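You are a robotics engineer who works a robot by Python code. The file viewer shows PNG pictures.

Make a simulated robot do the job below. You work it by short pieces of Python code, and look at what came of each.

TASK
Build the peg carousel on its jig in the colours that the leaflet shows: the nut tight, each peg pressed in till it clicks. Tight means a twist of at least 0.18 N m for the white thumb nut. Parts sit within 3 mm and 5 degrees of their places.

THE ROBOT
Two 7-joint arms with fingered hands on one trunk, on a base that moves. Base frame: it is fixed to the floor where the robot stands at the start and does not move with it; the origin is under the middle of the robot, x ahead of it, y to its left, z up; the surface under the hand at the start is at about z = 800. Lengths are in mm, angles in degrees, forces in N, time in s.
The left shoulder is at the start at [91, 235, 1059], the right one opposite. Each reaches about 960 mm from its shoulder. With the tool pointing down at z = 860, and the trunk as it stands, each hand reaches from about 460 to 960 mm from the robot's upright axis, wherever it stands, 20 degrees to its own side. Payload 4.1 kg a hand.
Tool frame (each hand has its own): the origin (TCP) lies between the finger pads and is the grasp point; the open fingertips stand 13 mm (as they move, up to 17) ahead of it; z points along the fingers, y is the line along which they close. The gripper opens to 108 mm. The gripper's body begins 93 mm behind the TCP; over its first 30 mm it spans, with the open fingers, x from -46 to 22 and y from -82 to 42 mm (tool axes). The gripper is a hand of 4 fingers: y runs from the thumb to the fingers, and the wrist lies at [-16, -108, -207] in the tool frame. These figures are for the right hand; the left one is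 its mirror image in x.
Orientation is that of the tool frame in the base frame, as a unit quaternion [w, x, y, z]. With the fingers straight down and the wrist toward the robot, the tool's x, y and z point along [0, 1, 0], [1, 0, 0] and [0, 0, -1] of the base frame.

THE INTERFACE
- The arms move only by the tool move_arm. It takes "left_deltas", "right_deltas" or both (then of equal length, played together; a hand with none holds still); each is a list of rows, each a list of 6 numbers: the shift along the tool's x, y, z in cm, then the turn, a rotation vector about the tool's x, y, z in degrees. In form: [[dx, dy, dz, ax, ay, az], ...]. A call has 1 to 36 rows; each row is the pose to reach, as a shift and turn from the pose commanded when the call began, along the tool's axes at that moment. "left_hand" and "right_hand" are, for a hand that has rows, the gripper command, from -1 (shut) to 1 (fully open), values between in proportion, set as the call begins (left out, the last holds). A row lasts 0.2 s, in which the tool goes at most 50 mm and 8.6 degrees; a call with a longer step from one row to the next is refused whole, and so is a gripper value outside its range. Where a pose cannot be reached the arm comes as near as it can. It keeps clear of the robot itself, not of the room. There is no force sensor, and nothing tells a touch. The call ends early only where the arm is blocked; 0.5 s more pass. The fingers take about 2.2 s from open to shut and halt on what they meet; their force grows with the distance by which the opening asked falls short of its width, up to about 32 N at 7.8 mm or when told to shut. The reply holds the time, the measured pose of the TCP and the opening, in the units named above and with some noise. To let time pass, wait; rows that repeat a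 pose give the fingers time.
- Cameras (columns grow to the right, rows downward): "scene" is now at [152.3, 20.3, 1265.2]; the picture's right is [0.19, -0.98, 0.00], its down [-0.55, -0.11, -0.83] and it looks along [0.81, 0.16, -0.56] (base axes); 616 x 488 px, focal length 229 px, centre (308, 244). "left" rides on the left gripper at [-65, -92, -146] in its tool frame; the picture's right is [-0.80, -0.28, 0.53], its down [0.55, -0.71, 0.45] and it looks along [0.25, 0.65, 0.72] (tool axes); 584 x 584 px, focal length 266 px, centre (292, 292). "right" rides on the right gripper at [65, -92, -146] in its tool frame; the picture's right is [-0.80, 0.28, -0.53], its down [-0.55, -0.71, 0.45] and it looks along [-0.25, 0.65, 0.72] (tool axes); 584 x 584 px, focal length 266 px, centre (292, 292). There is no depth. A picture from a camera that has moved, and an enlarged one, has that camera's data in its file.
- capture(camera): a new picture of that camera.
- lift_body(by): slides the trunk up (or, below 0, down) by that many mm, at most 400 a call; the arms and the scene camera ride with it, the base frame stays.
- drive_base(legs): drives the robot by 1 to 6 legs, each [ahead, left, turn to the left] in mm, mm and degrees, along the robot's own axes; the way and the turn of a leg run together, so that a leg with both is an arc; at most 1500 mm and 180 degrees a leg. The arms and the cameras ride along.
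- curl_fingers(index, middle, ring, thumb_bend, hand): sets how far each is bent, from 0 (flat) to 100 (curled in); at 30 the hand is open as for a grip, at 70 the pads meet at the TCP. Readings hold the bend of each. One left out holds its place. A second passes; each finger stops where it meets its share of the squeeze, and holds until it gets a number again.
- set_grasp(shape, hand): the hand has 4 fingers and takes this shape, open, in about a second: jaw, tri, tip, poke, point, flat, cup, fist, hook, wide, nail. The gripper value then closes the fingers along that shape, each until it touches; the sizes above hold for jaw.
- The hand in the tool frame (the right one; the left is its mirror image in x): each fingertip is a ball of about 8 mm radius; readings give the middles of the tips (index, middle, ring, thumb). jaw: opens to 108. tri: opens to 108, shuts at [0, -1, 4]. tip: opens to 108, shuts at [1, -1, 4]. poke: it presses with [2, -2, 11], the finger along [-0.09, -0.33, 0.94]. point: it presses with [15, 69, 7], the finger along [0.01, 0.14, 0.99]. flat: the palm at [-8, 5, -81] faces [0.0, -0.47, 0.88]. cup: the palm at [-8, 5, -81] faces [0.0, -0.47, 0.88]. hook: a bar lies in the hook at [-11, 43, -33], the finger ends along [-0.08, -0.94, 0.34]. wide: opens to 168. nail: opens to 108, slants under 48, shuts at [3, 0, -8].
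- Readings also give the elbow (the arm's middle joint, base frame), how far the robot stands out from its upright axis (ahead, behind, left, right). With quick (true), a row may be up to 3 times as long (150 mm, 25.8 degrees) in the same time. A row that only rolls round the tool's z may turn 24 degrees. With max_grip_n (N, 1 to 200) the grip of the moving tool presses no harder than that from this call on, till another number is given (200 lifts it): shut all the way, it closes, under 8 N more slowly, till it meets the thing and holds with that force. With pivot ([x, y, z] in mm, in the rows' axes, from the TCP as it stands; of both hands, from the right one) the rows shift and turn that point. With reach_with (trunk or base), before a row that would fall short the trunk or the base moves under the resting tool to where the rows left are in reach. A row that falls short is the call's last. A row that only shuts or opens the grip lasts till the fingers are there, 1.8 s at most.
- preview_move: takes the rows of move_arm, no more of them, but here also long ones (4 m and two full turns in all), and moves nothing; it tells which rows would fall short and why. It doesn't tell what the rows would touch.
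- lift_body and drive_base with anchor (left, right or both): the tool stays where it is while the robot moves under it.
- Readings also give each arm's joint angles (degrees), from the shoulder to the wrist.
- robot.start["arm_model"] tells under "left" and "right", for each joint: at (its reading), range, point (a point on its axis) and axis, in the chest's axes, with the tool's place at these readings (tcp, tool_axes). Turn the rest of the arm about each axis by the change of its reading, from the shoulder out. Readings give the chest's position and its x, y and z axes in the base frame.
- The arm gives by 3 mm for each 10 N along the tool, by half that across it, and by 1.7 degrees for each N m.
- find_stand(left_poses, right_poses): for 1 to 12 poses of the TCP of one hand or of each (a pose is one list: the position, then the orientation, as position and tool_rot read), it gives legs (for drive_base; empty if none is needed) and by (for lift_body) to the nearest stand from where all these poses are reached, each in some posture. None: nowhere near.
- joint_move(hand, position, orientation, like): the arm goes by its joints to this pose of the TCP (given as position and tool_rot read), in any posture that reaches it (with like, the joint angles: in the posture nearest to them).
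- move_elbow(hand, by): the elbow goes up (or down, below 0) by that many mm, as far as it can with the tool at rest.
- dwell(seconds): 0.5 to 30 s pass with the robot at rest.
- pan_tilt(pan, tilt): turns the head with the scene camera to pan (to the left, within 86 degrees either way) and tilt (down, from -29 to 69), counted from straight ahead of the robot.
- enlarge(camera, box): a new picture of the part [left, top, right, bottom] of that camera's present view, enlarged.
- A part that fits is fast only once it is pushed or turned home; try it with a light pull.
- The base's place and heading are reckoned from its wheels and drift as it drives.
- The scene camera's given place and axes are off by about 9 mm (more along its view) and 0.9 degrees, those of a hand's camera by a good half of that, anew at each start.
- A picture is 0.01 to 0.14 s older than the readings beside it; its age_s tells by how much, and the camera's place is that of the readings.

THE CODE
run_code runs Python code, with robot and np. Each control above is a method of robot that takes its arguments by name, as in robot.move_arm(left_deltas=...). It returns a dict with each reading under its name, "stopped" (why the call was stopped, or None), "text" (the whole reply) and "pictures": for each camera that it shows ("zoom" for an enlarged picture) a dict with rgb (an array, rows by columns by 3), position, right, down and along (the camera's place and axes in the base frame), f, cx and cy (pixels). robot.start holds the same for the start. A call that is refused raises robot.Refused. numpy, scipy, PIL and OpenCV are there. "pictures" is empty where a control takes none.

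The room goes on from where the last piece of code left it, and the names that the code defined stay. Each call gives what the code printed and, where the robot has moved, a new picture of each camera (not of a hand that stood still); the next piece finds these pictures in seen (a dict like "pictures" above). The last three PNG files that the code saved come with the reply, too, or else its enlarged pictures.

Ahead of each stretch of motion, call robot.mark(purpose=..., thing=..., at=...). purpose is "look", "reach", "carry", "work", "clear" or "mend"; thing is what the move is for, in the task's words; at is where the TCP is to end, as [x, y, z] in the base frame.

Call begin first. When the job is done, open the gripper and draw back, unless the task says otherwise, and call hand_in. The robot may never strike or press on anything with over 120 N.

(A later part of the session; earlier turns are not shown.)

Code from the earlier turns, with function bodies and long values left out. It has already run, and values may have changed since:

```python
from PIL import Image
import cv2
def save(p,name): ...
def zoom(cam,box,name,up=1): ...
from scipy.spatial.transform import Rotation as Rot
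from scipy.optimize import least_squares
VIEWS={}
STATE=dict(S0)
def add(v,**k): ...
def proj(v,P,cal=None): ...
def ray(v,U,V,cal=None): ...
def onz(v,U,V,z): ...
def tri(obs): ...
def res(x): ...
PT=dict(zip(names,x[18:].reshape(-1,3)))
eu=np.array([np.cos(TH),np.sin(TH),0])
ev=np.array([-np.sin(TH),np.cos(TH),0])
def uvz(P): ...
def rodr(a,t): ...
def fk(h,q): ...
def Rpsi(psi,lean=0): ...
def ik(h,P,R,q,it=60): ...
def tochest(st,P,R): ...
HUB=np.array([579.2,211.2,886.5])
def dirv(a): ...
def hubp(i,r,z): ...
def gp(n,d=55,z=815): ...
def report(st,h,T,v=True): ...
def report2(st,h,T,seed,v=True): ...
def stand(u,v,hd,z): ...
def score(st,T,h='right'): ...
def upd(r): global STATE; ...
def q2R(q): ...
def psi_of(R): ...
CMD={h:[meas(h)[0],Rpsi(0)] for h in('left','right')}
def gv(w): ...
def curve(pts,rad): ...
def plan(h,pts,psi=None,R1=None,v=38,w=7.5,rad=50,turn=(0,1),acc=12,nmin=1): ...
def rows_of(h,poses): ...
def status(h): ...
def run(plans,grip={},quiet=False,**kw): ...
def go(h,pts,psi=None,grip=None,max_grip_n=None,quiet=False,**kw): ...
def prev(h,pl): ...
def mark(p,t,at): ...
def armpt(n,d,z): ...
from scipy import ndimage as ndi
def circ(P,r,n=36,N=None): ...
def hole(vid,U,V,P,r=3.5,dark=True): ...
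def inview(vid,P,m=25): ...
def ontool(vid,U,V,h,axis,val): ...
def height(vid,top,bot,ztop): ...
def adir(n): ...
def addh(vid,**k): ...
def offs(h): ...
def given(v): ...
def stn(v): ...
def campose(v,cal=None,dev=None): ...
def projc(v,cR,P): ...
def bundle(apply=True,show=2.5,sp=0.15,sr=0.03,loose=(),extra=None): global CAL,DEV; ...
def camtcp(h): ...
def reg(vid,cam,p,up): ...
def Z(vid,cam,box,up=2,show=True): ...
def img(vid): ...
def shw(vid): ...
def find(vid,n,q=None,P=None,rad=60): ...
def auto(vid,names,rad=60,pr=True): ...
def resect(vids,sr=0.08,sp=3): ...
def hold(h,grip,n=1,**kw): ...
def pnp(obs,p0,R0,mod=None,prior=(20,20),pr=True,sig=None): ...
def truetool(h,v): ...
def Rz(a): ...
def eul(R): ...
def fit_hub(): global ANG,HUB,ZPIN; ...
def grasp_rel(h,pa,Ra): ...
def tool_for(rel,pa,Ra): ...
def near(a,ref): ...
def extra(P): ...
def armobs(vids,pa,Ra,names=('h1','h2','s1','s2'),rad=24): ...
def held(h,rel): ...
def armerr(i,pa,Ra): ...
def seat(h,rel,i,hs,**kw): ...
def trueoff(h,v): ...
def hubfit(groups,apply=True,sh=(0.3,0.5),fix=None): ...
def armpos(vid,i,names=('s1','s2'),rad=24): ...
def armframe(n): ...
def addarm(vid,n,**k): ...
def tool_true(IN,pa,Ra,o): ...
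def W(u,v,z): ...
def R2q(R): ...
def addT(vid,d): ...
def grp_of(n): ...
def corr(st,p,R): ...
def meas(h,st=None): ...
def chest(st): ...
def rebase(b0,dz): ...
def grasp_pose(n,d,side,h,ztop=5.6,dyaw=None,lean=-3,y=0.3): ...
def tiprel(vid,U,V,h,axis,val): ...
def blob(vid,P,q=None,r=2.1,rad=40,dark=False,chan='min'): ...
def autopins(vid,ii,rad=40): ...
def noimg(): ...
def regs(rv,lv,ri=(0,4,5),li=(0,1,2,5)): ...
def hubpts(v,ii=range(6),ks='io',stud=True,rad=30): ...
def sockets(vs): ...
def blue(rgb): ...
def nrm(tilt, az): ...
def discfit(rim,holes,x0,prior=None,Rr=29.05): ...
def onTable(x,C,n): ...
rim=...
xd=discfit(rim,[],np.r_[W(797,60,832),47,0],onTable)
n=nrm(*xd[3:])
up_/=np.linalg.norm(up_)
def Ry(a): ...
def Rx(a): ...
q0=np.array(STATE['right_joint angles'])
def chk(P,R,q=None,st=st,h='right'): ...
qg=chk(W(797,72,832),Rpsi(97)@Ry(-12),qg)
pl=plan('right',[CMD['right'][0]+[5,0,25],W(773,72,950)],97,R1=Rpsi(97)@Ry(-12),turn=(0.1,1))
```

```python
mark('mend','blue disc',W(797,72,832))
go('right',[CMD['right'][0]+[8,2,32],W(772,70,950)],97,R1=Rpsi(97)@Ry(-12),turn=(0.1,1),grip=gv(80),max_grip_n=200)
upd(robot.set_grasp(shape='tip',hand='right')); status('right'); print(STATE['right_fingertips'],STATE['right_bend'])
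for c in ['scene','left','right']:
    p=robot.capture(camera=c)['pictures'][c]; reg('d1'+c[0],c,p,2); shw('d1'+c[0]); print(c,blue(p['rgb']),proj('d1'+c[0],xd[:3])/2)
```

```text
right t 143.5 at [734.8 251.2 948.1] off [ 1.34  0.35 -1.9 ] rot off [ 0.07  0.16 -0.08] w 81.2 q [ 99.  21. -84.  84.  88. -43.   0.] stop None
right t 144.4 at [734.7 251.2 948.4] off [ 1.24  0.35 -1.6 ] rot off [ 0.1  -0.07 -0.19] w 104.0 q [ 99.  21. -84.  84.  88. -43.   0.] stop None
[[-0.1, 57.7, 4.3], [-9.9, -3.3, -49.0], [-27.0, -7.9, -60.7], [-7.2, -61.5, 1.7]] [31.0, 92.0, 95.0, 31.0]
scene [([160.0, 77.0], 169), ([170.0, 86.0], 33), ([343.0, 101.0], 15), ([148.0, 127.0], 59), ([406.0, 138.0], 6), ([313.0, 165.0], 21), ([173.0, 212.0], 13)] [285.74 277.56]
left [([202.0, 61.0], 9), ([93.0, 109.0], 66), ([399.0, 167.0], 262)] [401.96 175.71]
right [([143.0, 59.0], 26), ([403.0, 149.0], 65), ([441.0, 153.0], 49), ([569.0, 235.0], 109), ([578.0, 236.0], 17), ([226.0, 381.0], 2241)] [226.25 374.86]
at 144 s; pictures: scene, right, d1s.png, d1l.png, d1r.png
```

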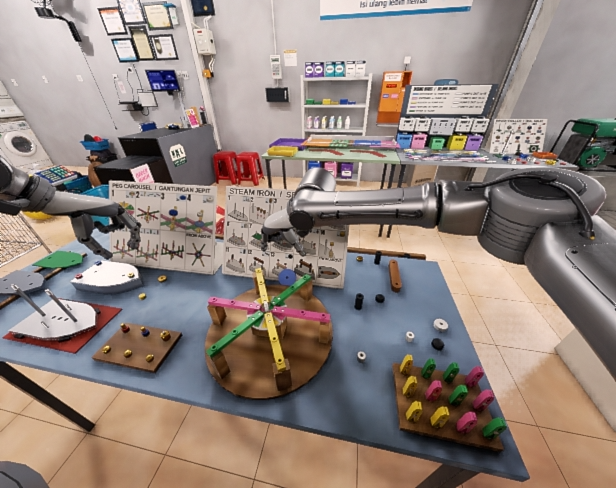

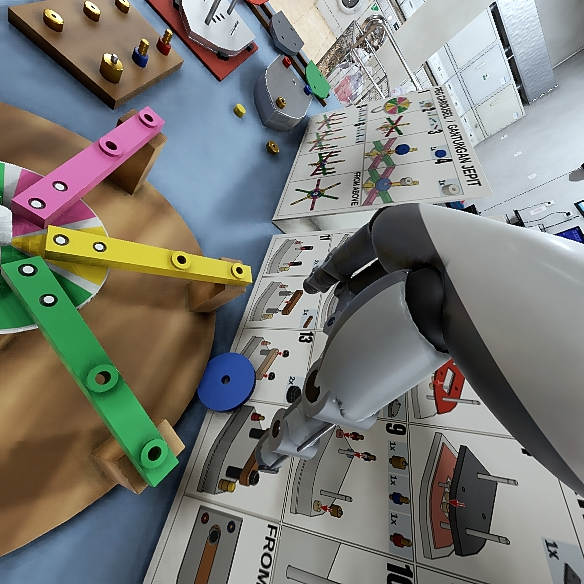

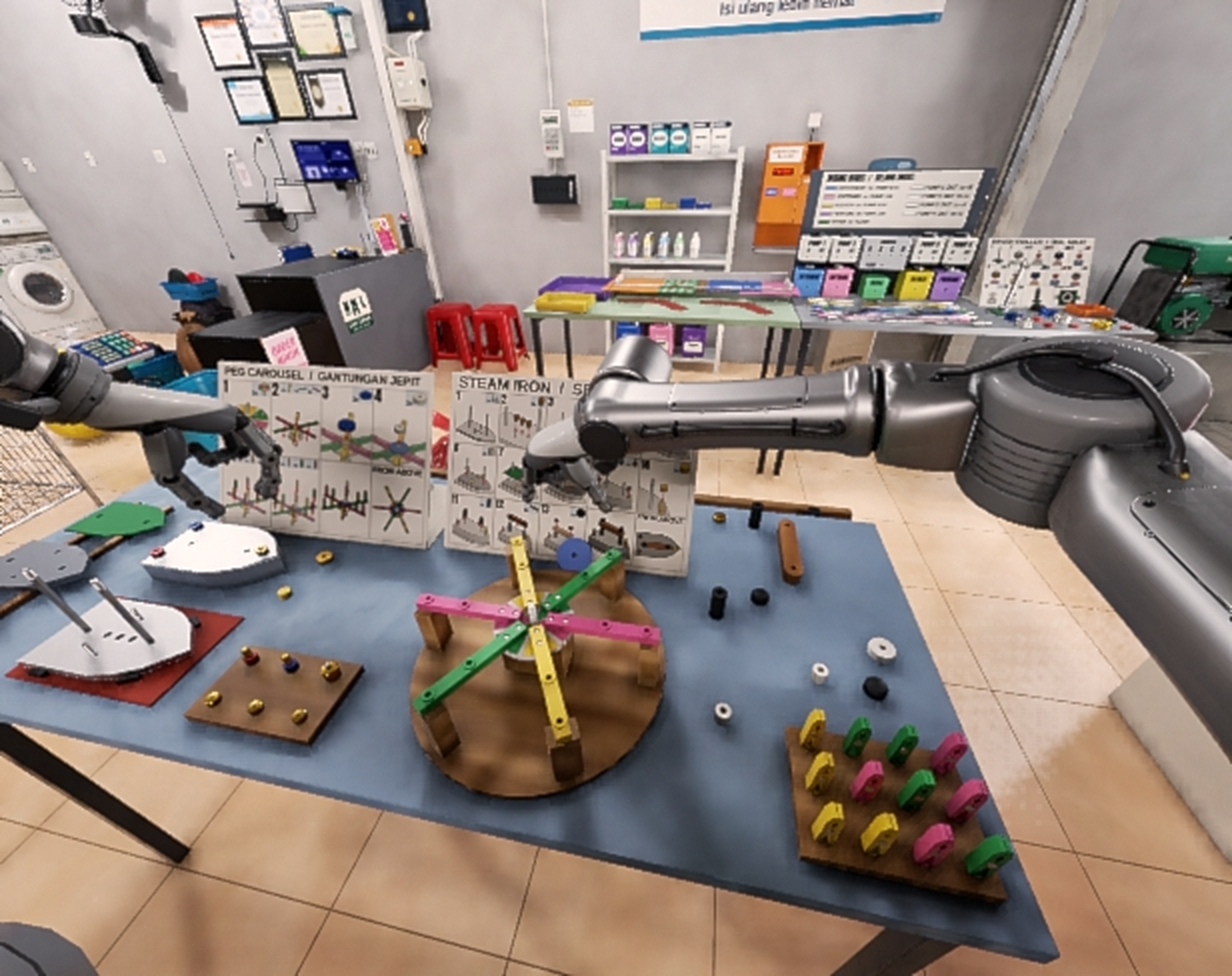

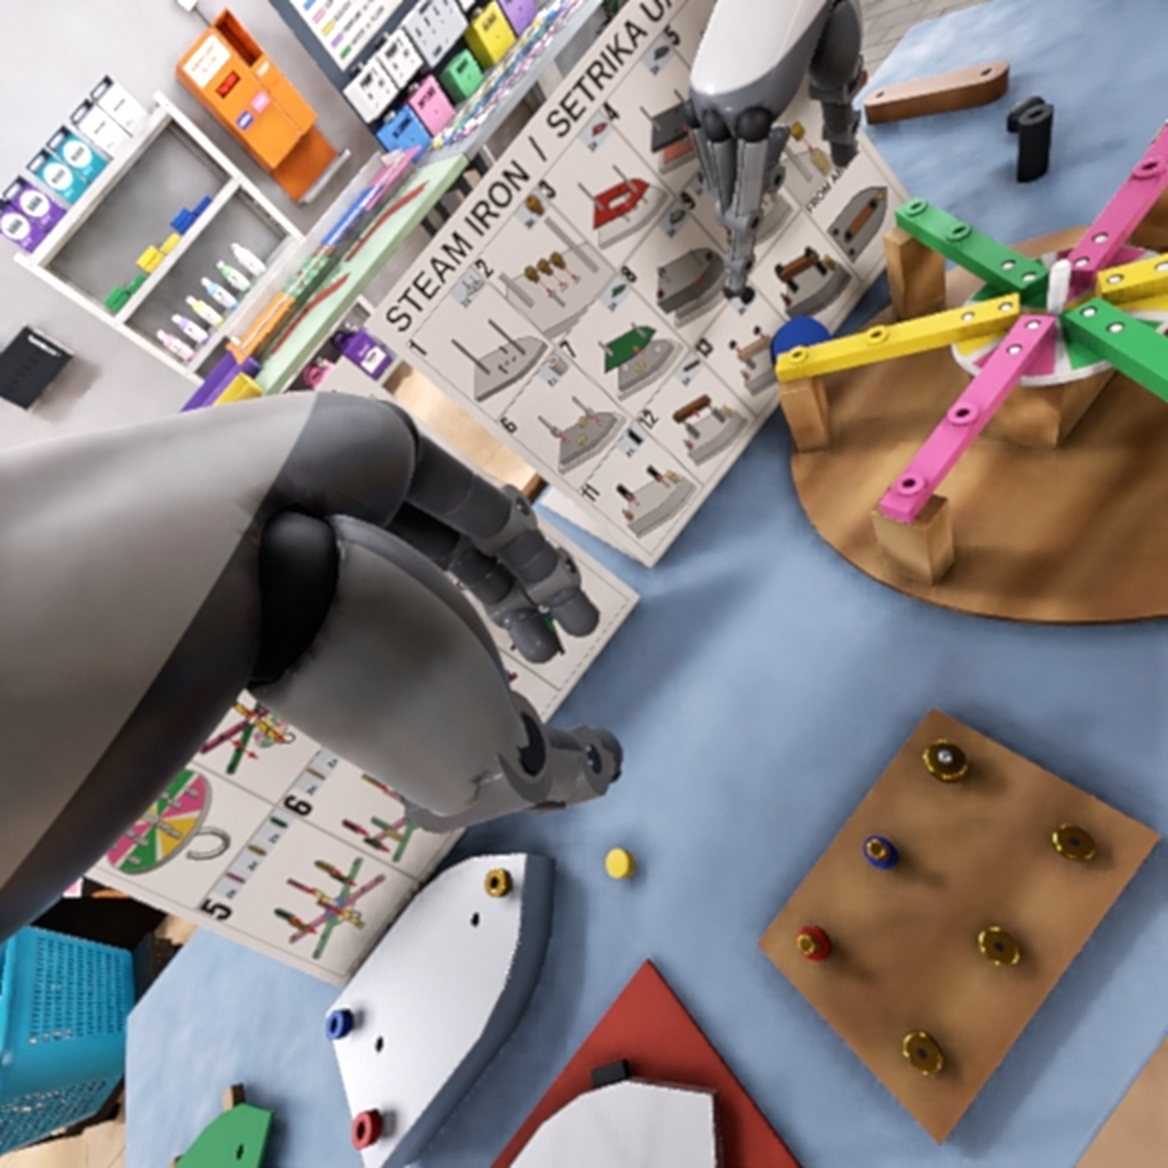

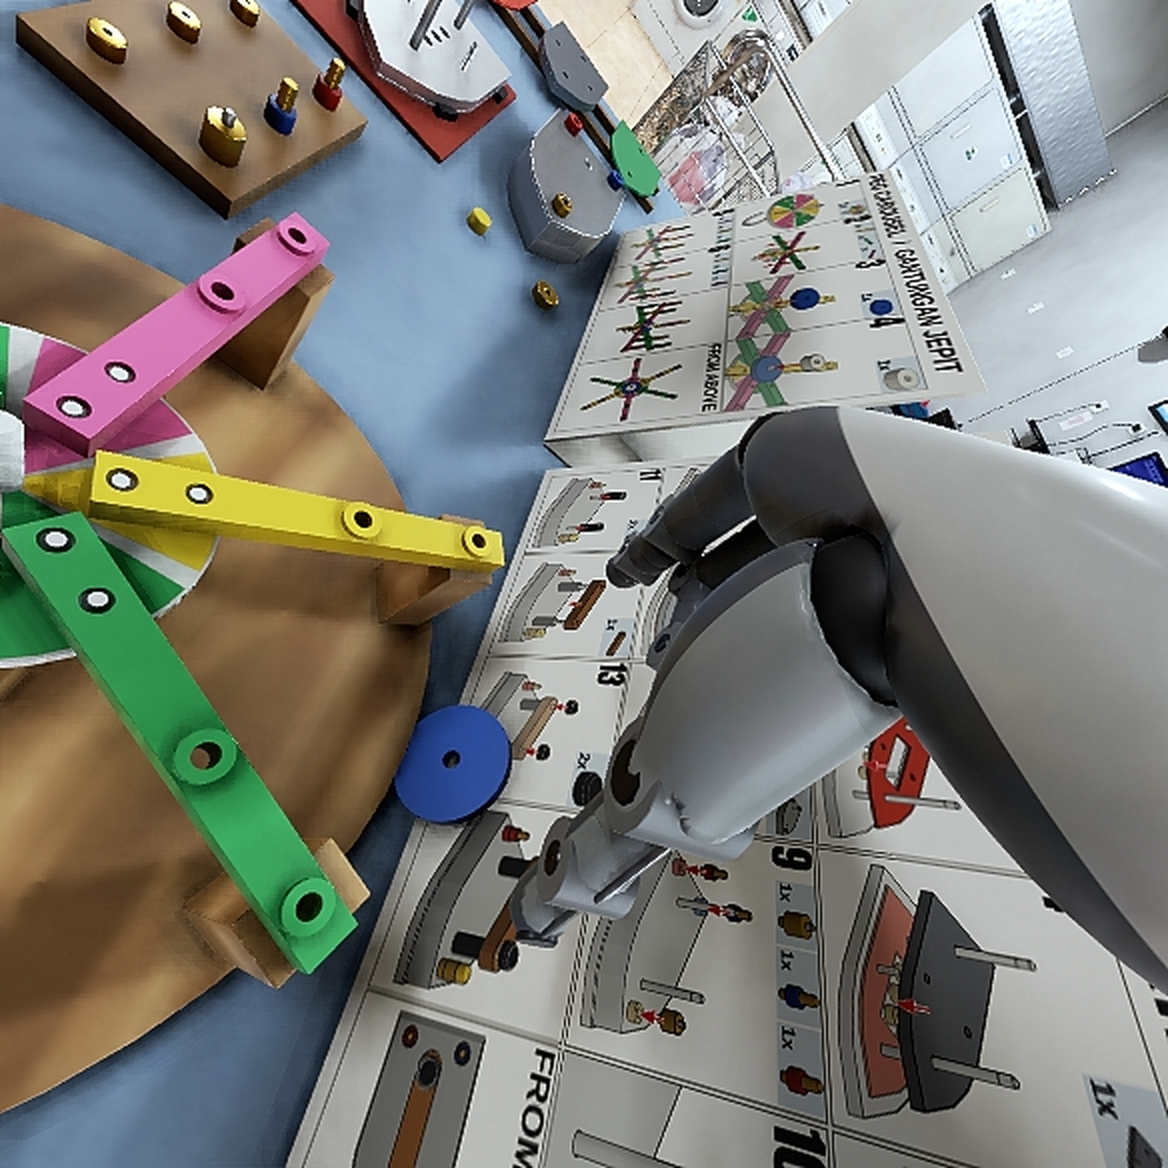

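```python
Z('d1rh','right',[0,170,160,330],show=False); Z('d1ro','right',[70,340,200,470],show=False); Z('d1rp','right',[90,90,290,290],show=False)
for v in ['d1rh','d1ro','d1rp']:
    hubpts(v,stud=False); auto(v,['S%d%s'%(i,k) for i in range(3) for k in 'io'],rad=30)
resect(['d1rh','d1ro','d1rp']); print(trueoff('right','d1rh'))
Z('d1rz','right',[180,335,274,429]); Z('d1sz','scene',[240,250,330,340]); Z('d1lz','left',[360,125,456,221])
for v in ['d1rz','d1sz','d1lz']: print(v,img(v).shape,proj(v,xd[:3]))
```

```text
d1rh 6 points
d1ro 0 points
d1ro S0i [297.51 340.39] pred err [-23.71  13.09] 3.55 0.007 
d1ro S0o [ 761.1  1019.86] pred err [-17.18  16.73] 3.51 0.005 
d1rp 1 points
d1rp S1i [535.44 991.26] pred err [-7.47  1.51] 3.46 0.006 
d1rp S1o [ 872.8  1054.11] pred err [-4.25  1.87] 3.45 0.011 
d1rp S2i [124.69 325.13] pred err [-11.43  -2.85] 3.47 0.005 
d1rp S2o [343.1  163.29] pred err [-8.62 -3.27] 3.47 0.008 
dev [ 0.47  1.58 -0.01 -0.11  0.04 -0.04] rms px 0.45792052699437147 n 13
[ 1.7   1.61 -1.88]
d1rz (1168, 1168, 3) [566.53 502.72]
d1sz (976, 1232, 3) [624.01 298.9 ]
d1lz (1168, 1168, 3) [510.25 617.17]
at 144 s; pictures: d1rz.png, d1sz.png, d1lz.png
```

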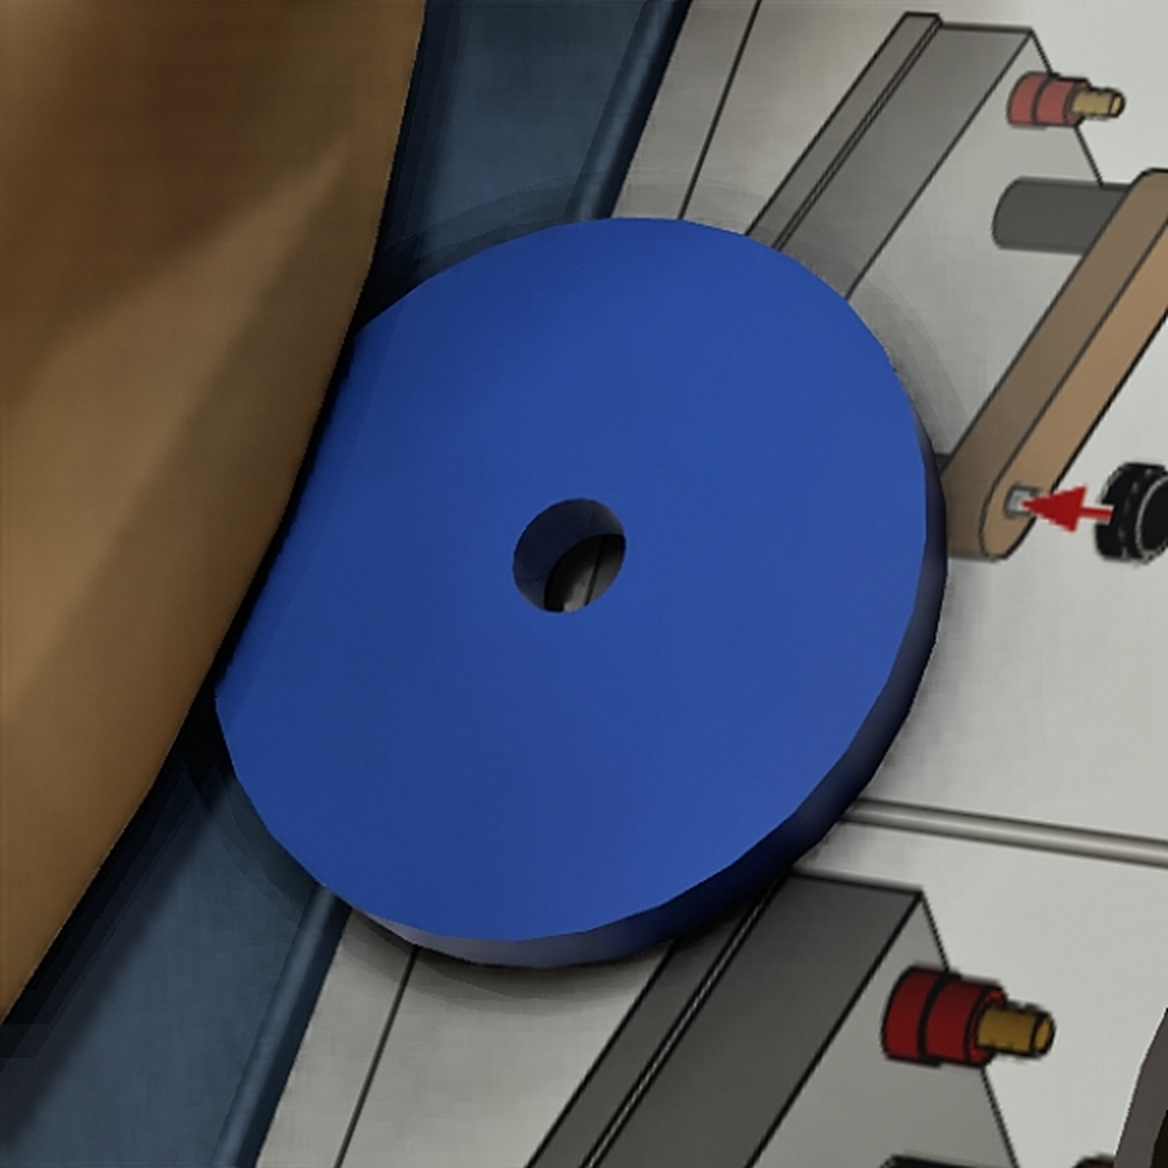

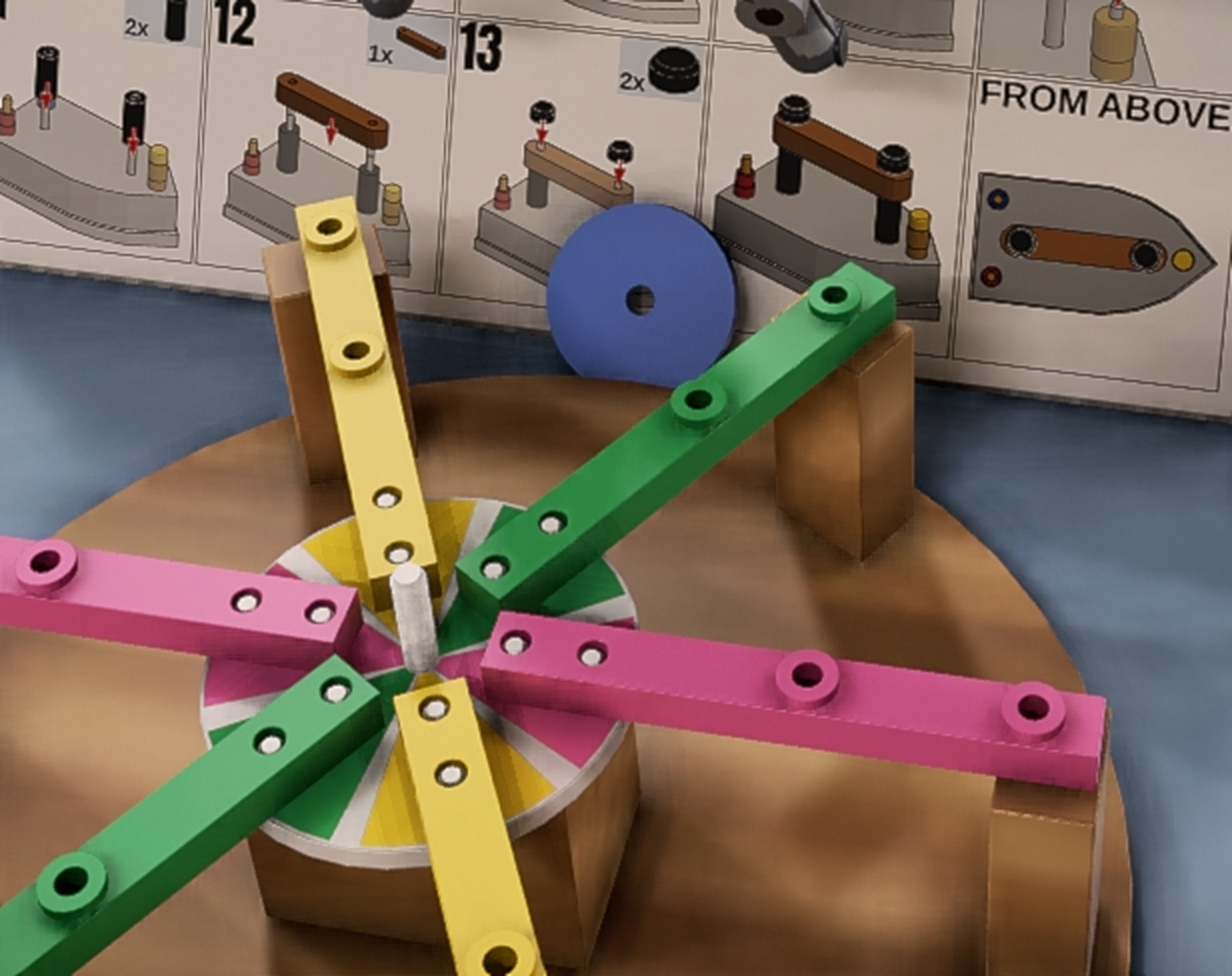

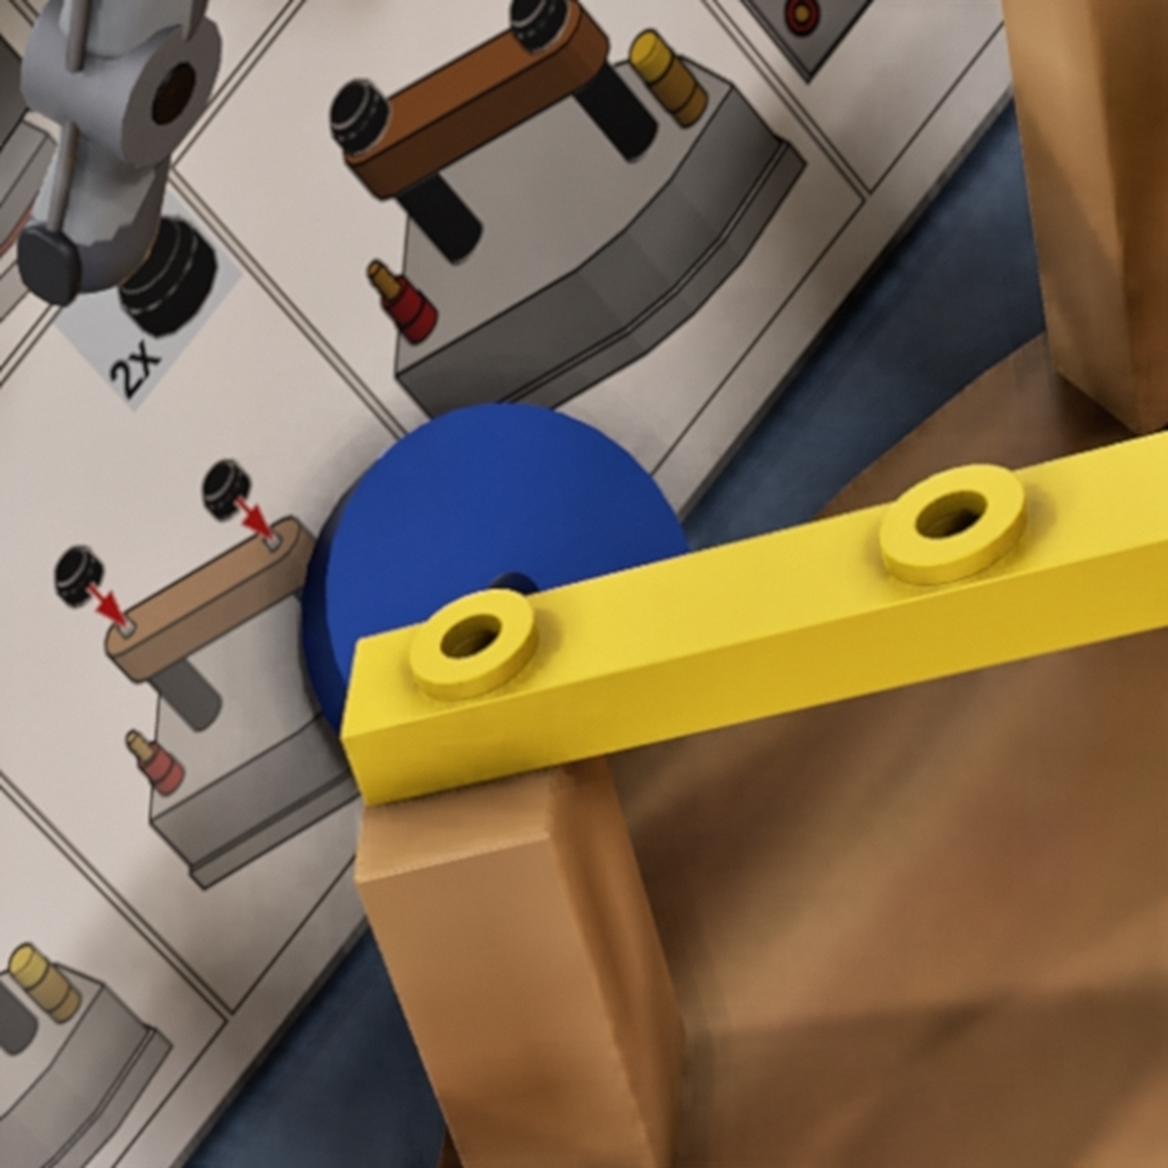

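```python
def bluemap(v):
    g=VIEWS[v]['rgb'].astype(np.float32); return np.clip((g[...,2]-np.maximum(g[...,0],g[...,1])*1.0)/(g[...,2]+12),0,1)
def dbasis(n):
    a=np.cross(ev,n); a/=np.linalg.norm(a); return a,np.cross(n,a)
def dsil(v,C,n,N=72,Rr=29.05,T=7.7):
    a,b=dbasis(n); th=np.linspace(0,2*np.pi,N,endpoint=False); D=np.outer(np.cos(th),a)+np.outer(np.sin(th),b)
    c=campose(VIEWS[v])[0]; side=((c-C-Rr*D)*D).sum(1)>0; front=(c-C)@n>0
    dz=np.where(side==front,T,0.); return C+Rr*D-np.outer(dz,n),D,dz
def dedges(v,C,n,w=2.5,thr=0.3,excl=None):
    P,D,dz=dsil(v,C,n); g=bluemap(v); up=VIEWS[v]['up']; out=[]; ts=np.linspace(-w,w,81)
    for p,d,z in zip(P,D,dz):
        q=proj(v,p+np.outer(ts,d))
        if q.min()<3 or q[:,0].max()>g.shape[1]*up-3 or q[:,1].max()>g.shape[0]*up-3: continue
        pr=ndi.map_coordinates(g,[q[:,1]/up-.5,q[:,0]/up-.5],order=1); hi=np.median(pr[:8]); lo=np.median(pr[-8:])
        if hi<thr or hi-lo<0.2: continue
        m=(hi+lo)/2; k=np.nonzero(pr>m)[0]
        if len(k)==0 or k[-1]>=80 or len(k)<0.9*(k[-1]+1): continue
        k=k[-1]; f=(pr[k]-m)/(pr[k]-pr[k+1]); U,V=q[k]+f*(q[k+1]-q[k])
        if excl is None or not excl(U,V): out.append((v,U,V,z))
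    return out
def ddraw(v,x,pts=()):
    C=x[:3]; n=nrm(x[3],x[4]); a,b=dbasis(n); th=np.linspace(0,2*np.pi,90); D=np.outer(np.cos(th),a)+np.outer(np.sin(th),b); im=img(v).copy()
    for r,dz,col in((29.05,0,(255,255,0)),(29.05,7.7,(255,0,0)),(4.5,0,(255,255,0)),(4.5,7.7,(255,0,0))):
        cv2.polylines(im,[np.round(proj(v,C+r*D-dz*n)*8).astype(np.int32)],True,col,1,cv2.LINE_AA,3)
    for o in pts:
        if o[0]==v: cv2.circle(im,(int(o[1]),int(o[2])),3,(0,255,0),-1)
    Image.fromarray(im).save(v+'_fit.png')
hubpts('d1sz'); auto('d1sz',['S%d%s'%(i,k) for i in range(6) for k in 'io'],rad=20,pr=False); resect(['d1sz'],sr=0.05,sp=2)
Z('d1lh','left',[380,90,584,294],show=False); hubpts('d1lh'); auto('d1lh',['S%d%s'%(i,k) for i in range(6) for k in 'io'],rad=20,pr=False); resect(['d1lh'])
C=tri([('d1rz',569.5,555.5),('d1sz',640,300)]); print(C,uvz(C),proj('d1lz',C))
x=np.r_[C,55,0]
for it in range(3):
    n=nrm(x[3],x[4]); rim=dedges('d1rz',x[:3],n,excl=lambda U,V:U<365 and V<720)+dedges('d1sz',x[:3],n,excl=lambda U,V:V>365)+dedges('d1lz',x[:3],n,excl=lambda U,V:V>540 and U>335)
    x=discfit(rim,[('d1rz',569.5,555.5),('d1sz',640,300)],x); print(len(rim))
xd=x
for v in ['d1rz','d1sz','d1lz']: ddraw(v,x,rim)
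print('lowest',x[2]-7.7*nrm(x[3],x[4])[2]-29.05*np.sin(np.radians(x[3])))
```

```text
d1sz 12 points
dev [ 0.92  1.41 -0.97  0.    0.01  0.02] rms px 0.2210657652950137 n 20
d1lh 11 points
dev [ 0.36 -0.05 -1.32  0.09 -0.03  0.03] rms px 0.33722890511080206 n 17
[758.2  255.7  831.54] [797.19  68.85 831.54] [512.06 602.87]
centre [757.93 255.77 831.3 ] [796.94  68.98 831.3 ] tilt 51.2 az 1.0 rms 2.28 sd [0.03 0.03 0.04 0.22 0.17]
145
centre [757.92 255.78 831.29] [796.94  69.   831.29] tilt 51.1 az 1.0 rms 2.55 sd [0.03 0.03 0.04 0.22 0.17]
144
centre [757.93 255.78 831.29] [796.94  69.   831.29] tilt 51.2 az 1.0 rms 2.55 sd [0.03 0.03 0.04 0.22 0.17]
143
lowest 803.8326961151031
at 144 s; pictures: d1rz_fit.png, d1sz_fit.png, d1lz_fit.png
```

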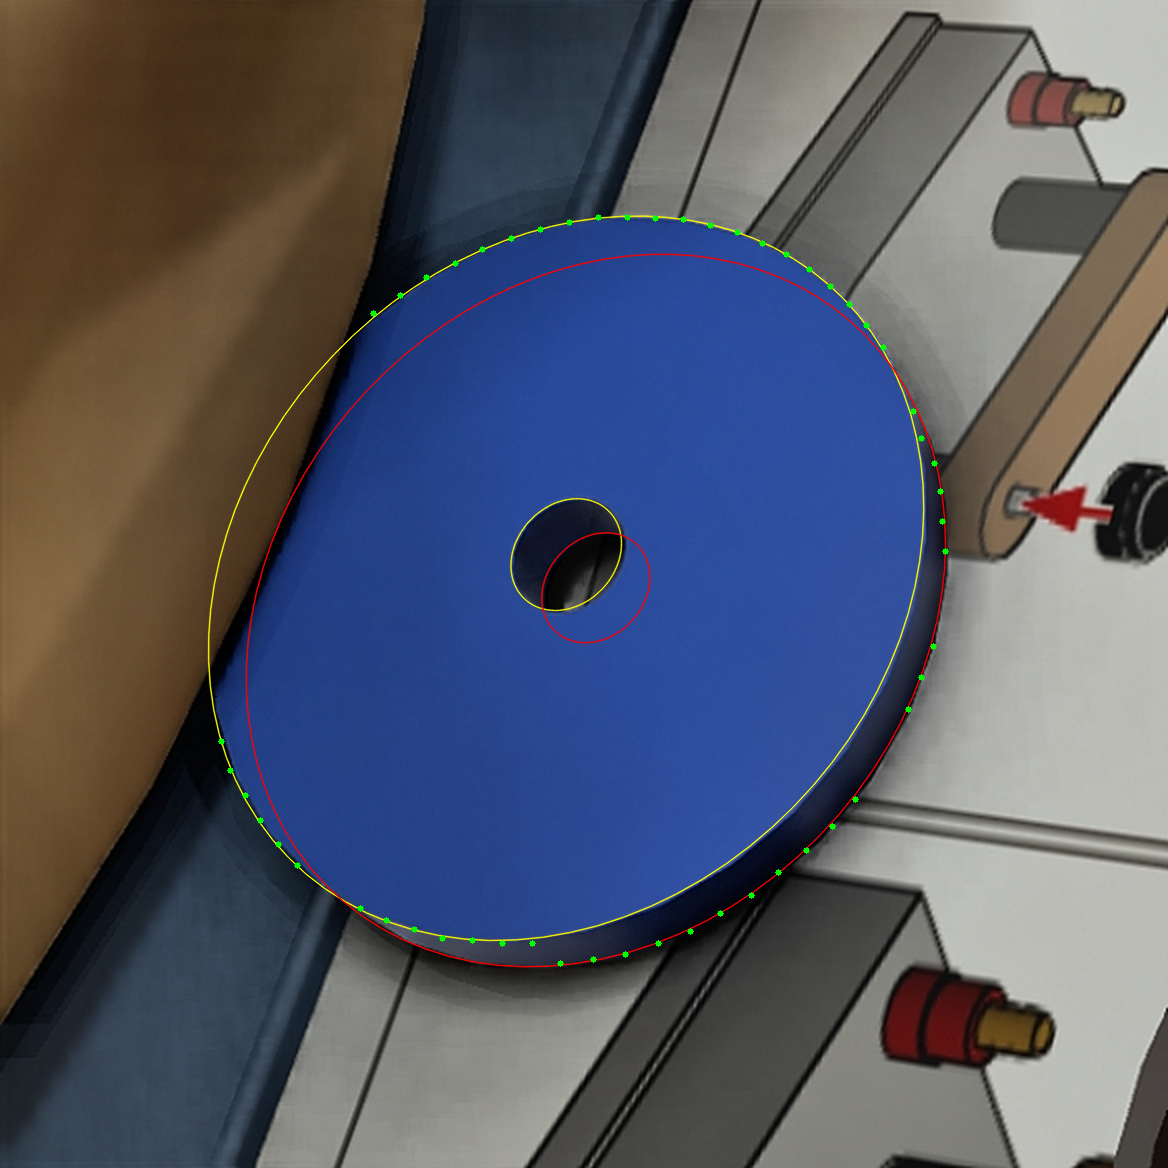

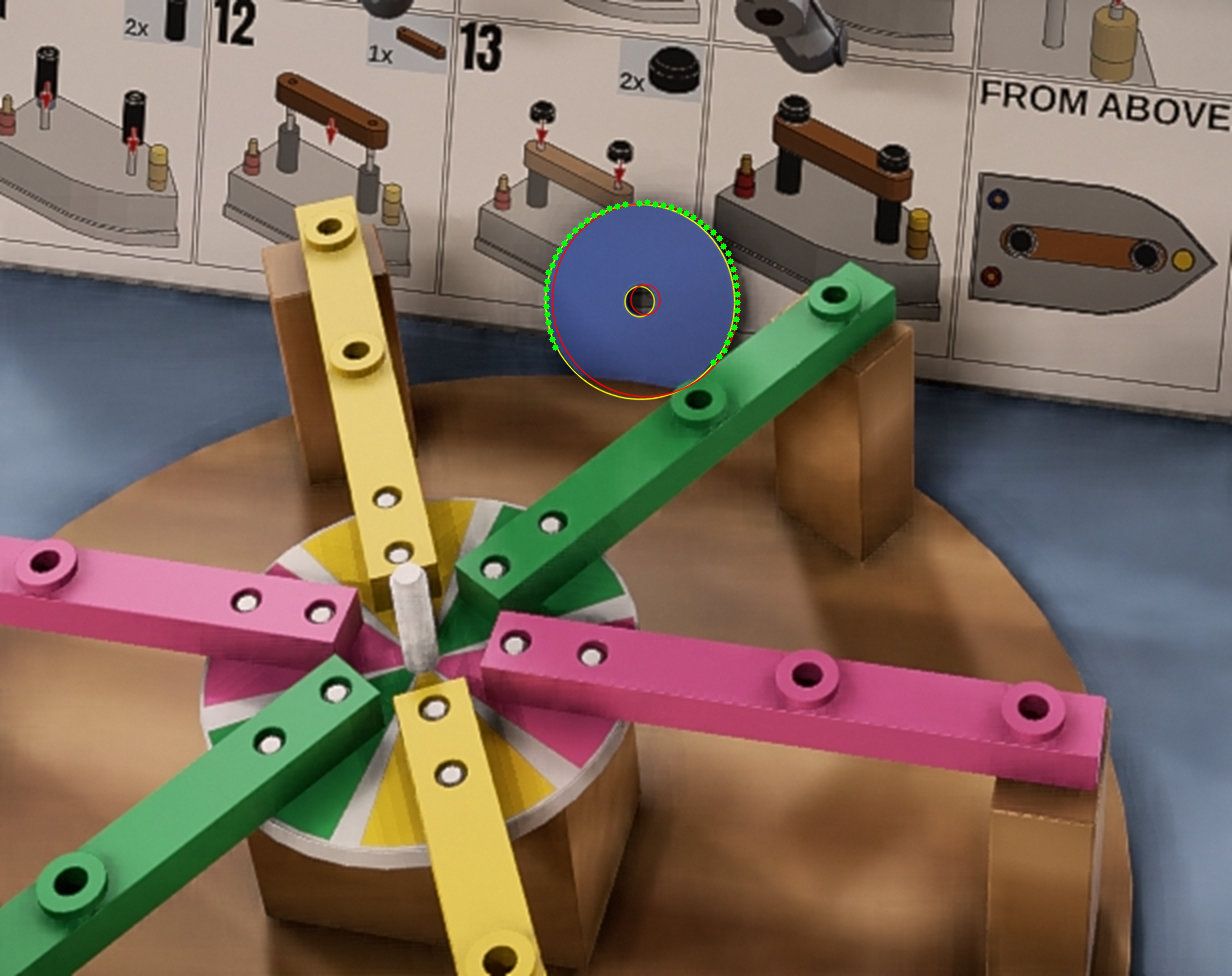

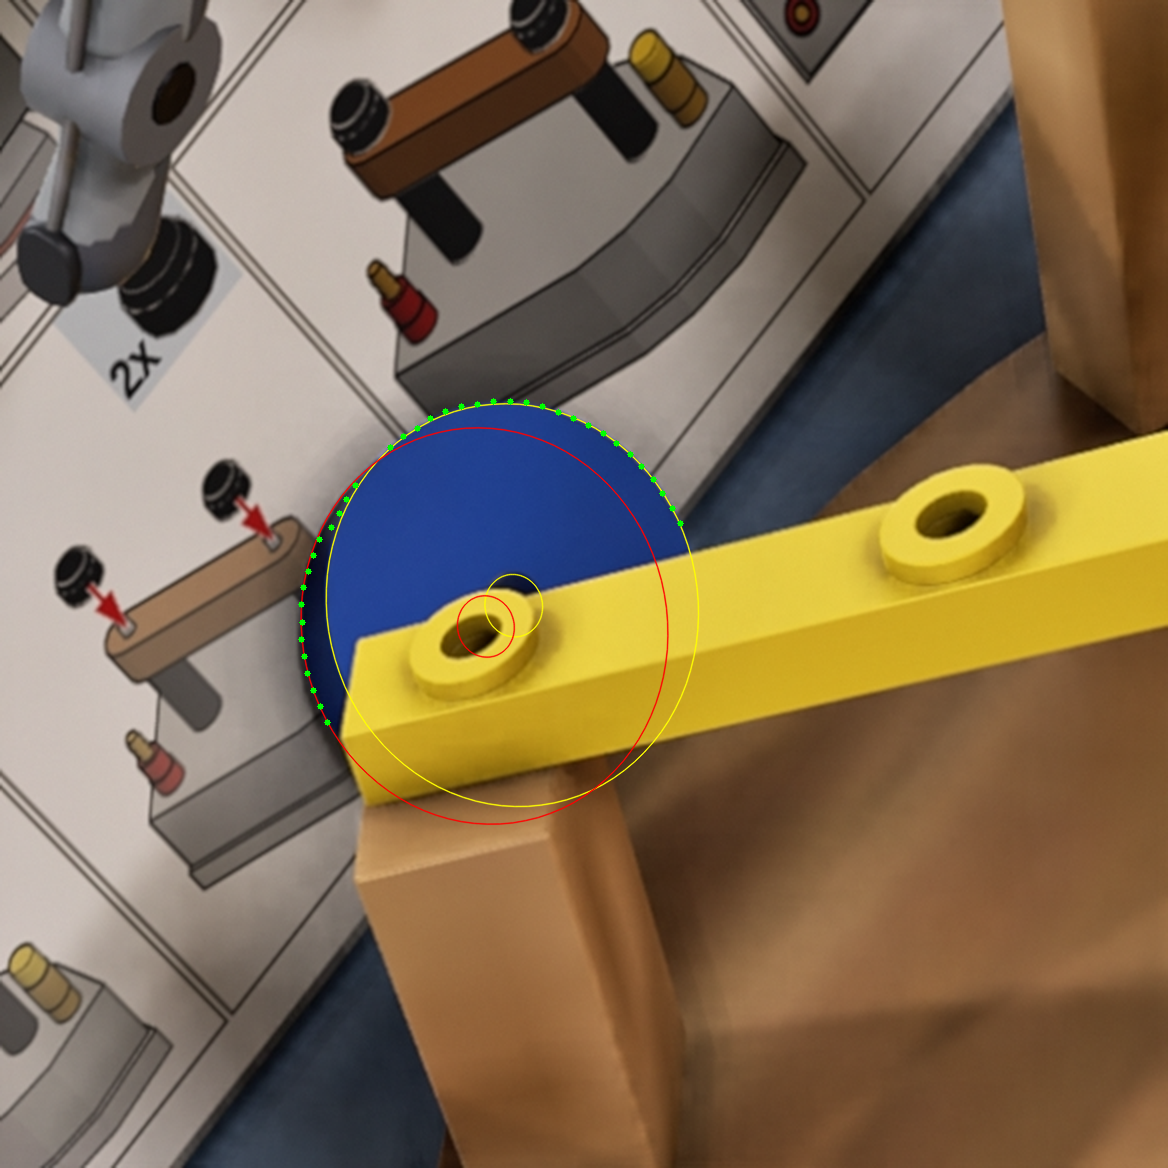

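```python
def tipsw(v,dz=-5.8):
    p,R=truetool('right',v); T=np.array(VIEWS[v]['st']['right_fingertips'])+[0,0,dz]; return p+T@R.T
def drawball(im,v,P,r=8,col=(0,255,0)):
    c=campose(VIEWS[v])[0]; d=(P-c)/np.linalg.norm(P-c); a=np.cross(d,[0.3,0.5,0.8]); a/=np.linalg.norm(a); b=np.cross(d,a); th=np.linspace(0,2*np.pi,60)
    cv2.polylines(im,[np.round(proj(v,P+r*(np.outer(np.cos(th),a)+np.outer(np.sin(th),b)))*8).astype(np.int32)],True,col,1,cv2.LINE_AA,3)
    q=proj(v,P); cv2.circle(im,(int(q[0]),int(q[1])),2,col,-1)
def tipshow(tag,ref,cams=('right','left','scene'),ks=(0,3),half=16):
    T=tipsw(ref); rows=[]
    for k in ks:
        row=[]
        for cam in cams:
            p=robot.capture(camera=cam)['pictures'][cam]; reg('tmp',cam,p,1); q=proj('tmp',T[k]); hf=half*(1.9 if cam=='right' else 1)
            v='%s%s%d'%(tag,cam[0],k); Z(v,cam,[q[0]-hf,q[1]-hf,q[0]+hf,q[1]+hf],show=False); im=img(v).copy(); drawball(im,v,T[k])
            q=proj(v,T[k]); s=int(VIEWS[v]['f']*20/np.linalg.norm(T[k]-campose(VIEWS[v])[0])*1.1); im=np.pad(im,((s,s),(s,s),(0,0)))
            row.append(cv2.resize(im[int(q[1]):int(q[1])+2*s,int(q[0]):int(q[0])+2*s],(480,480),interpolation=cv2.INTER_AREA))
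        rows.append(np.hstack(row))
    Image.fromarray(np.vstack(rows)).save(tag+'_tips.png')
tipshow('d1','d1rz')
```

```text
at 144 s; pictures: d1_tips.png
```

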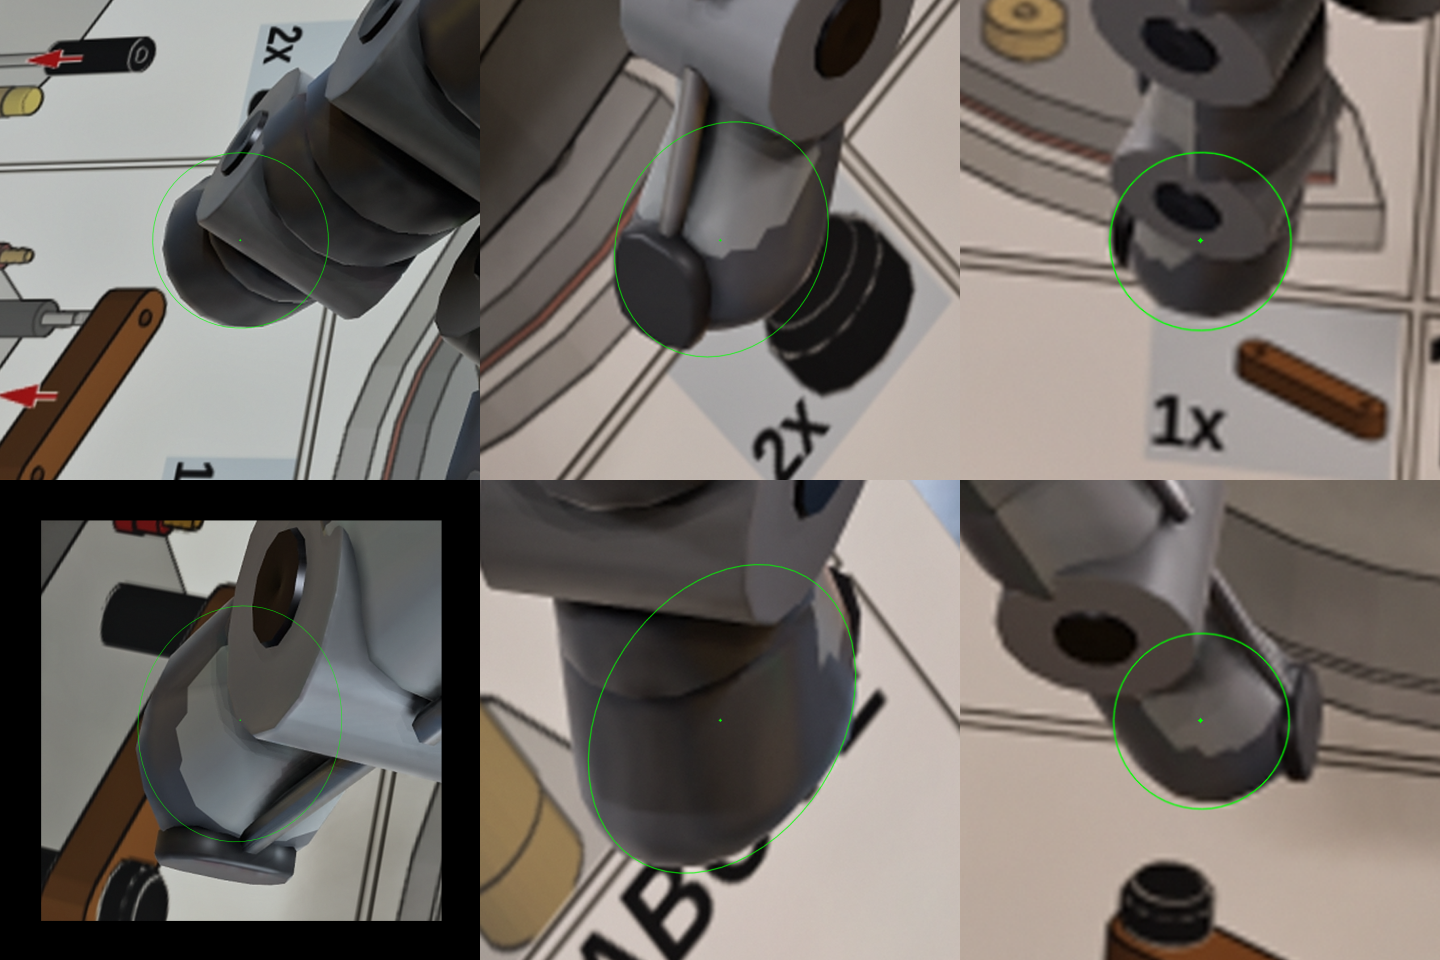

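```python
A=[tri([('d1rz',1023,505),('d1lz',272,540),('d1sz',621,187)]),tri([('d1rz',1050,1030),('d1lz',376,266),('d1sz',747,155)]),tri([('d1rz',920,891),('d1lz',397,376),('d1sz',716,197)]),tri([('d1rz',1120,103),('d1lz',135,735),('d1sz',504,176)]),tri([('d1rz',905,13),('d1lz',205,888),('d1sz',474,248)])]
for a in A: print(uvz(a),[np.round(proj(v,a)) for v in ('d1rz','d1lz','d1sz')])
A=np.array(A); c=A.mean(0); nl=np.linalg.svd(A-c)[2][2]; nl*=np.sign(nl[2]); print('leaflet normal',nl@eu,nl@ev,nl[2],(A-c)@nl)
n=nrm(xd[3],xd[4]); Cm=xd[:3]-3.85*n; a,b=dbasis(n); print(a,b,uvz(Cm))
print('clear of mid',(Cm+37*b-c)@nl,(Cm-37*b-c)@nl,'top back edge',(xd[:3]-7.7*n+29.05*a-c)@nl)
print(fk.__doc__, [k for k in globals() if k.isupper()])
```

```text
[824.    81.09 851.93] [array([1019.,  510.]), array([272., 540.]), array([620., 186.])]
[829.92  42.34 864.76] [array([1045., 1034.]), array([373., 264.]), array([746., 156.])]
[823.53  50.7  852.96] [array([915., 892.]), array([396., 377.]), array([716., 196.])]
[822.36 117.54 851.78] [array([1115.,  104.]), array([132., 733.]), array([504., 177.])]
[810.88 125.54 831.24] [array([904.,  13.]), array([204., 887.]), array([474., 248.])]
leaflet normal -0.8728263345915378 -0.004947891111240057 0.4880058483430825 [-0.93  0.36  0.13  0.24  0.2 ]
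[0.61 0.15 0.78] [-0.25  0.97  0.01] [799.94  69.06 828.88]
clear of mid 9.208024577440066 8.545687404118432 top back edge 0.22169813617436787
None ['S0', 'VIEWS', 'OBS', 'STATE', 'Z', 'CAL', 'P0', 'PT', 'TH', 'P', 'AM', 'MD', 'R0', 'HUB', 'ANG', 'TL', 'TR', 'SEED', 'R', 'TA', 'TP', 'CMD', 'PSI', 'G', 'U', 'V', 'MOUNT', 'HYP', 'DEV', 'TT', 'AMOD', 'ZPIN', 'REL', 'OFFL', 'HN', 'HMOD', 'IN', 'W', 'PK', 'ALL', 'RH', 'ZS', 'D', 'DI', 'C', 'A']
at 144 s; pictures: none, as the robot has not moved
```

```python
LEAF=(c,nl)
tipm=np.array([-1.6,-1.2,4-5.8])           # expected middle of the pinch, tool frame
ax_t=np.array([4.0,74,1.2]); ax_t/=np.linalg.norm(ax_t)
def pinchR(b,tilt,ax_t):
    R=Rpsi(np.degrees(np.arctan2(b[1],b[0])))@Ry(tilt)
    r=np.cross(R@ax_t,b); return Rot.from_rotvec(r).as_matrix()@R
Rg=pinchR(b,-12,ax_t); print(psi_of(Rg))
Pg=Cm+0.6*n-0.5*a-Rg@tipm-np.array([1.5,1.6,-1.8])
P1=Pg-8*Rg[:,2]; print(uvz(P1))
mark('mend','blue disc',Pg)
go('right',[P1],psi_of(Rg),R1=Rg,grip=gv(72),v=25,acc=7)
print(STATE['right_fingertips'],STATE['right_bend'])
```

```text
101.28129538595493
[794.52  68.95 836.44]
right t 146.6 at [756.2 255.6 834.4] off [ 0.62  0.44 -2.04] rot off [-0.42 -0.2  -0.37] w 77.7 q [ 88.  16. -86.  75.  87. -36. -13.] stop None
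[[-0.2, 43.8, 5.2], [-9.3, -3.9, -49.7], [-26.4, -6.5, -59.2], [-4.4, -44.0, 2.5]] [42.0, 93.0, 95.0, 41.0]
at 147 s; pictures: scene, right
```

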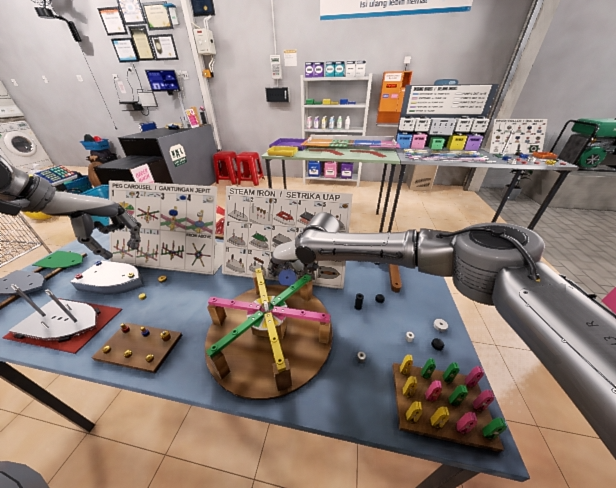

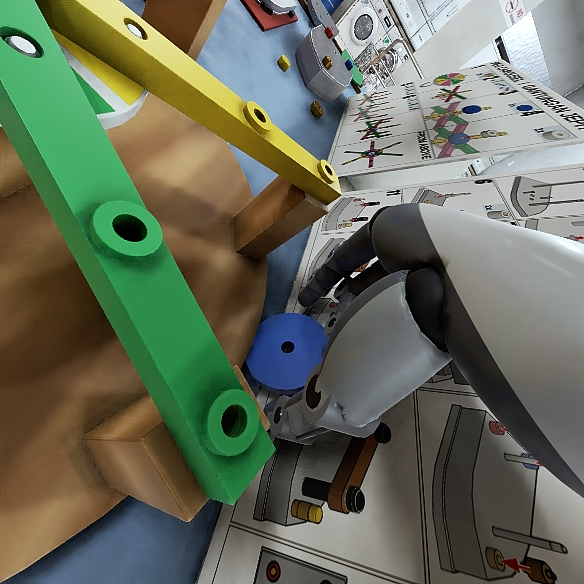

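```python
Z('d2a','right',[0,0,300,300],show=False); Z('d2b','right',[150,330,330,510],show=False); Z('d2c','right',[220,70,360,210],show=False); Z('d2z','right',[215,275,375,435],show=False)
for v in ['d2a','d2b','d2c']:
    auto(v,['S%d%s'%(i,k) for i in range(2) for k in 'io'],rad=40)
hubpts('d2a',ii=[0,1],stud=False)
resect(['d2a','d2b','d2c']); print('true off',trueoff('right','d2a'))
cc=hole('d2z',*proj('d2z',xd[:3]),xd[:3],r=4.5); print(cc,proj('d2z',xd[:3]))
T=tipsw('d2z')
for k in (0,3): print(k,'a,b,n',np.array([a,b,n])@(T[k]-Cm),'leaf',(T[k]-LEAF[0])@LEAF[1])
ddraw('d2z',xd); im=np.array(Image.open('d2z_fit.png')); drawball(im,'d2z',T[0]); drawball(im,'d2z',T[3]); Image.fromarray(im).save('d2z_fit.png')
Z('d2s','scene',[255,250,325,305],show=False); ddraw('d2s',xd); im=np.array(Image.open('d2s_fit.png')); drawball(im,'d2s',T[0]); drawball(im,'d2s',T[3]); Image.fromarray(im).save('d2s_fit.png')
Z('d2l','left',[350,115,456,221],show=False); ddraw('d2l',xd); im=np.array(Image.open('d2l_fit.png')); drawball(im,'d2l',T[0]); drawball(im,'d2l',T[3]); Image.fromarray(im).save('d2l_fit.png')
```

```text
d2a S0i [507.7  887.25] pred err [-24.44 -21.67] 3.58 0.009 
d2a S1i [1011.9   449.66] pred err [ -6.1 -14.8] 3.45 0.016 
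d2b S0o [549.83 588.47] pred err [-21.26  -4.36] 3.58 0.008 
d2c S1i [332.67 379.42] pred err [-13.35 -31.92] 3.47 0.008 
d2c S1o [908.1  837.01] pred err [ -5.65 -18.39] 3.45 0.008 
d2a 4 points
dev [ 1.49  0.68 -1.01  0.1   0.09  0.05] rms px 0.5613574937864073 n 7
true off [ 1.82  1.4  -2.96]
(array([532.  , 526.38]), np.float64(4.735658038150337), np.float64(0.16545741362544925)) [528.63 525.32]
0 a,b,n [ 4.27 44.61  4.51] leaf 13.00426923809192
3 a,b,n [  4.75 -43.3    6.55] leaf 14.151460744196749
at 147 s; pictures: d2z_fit.png, d2s_fit.png, d2l_fit.png
```

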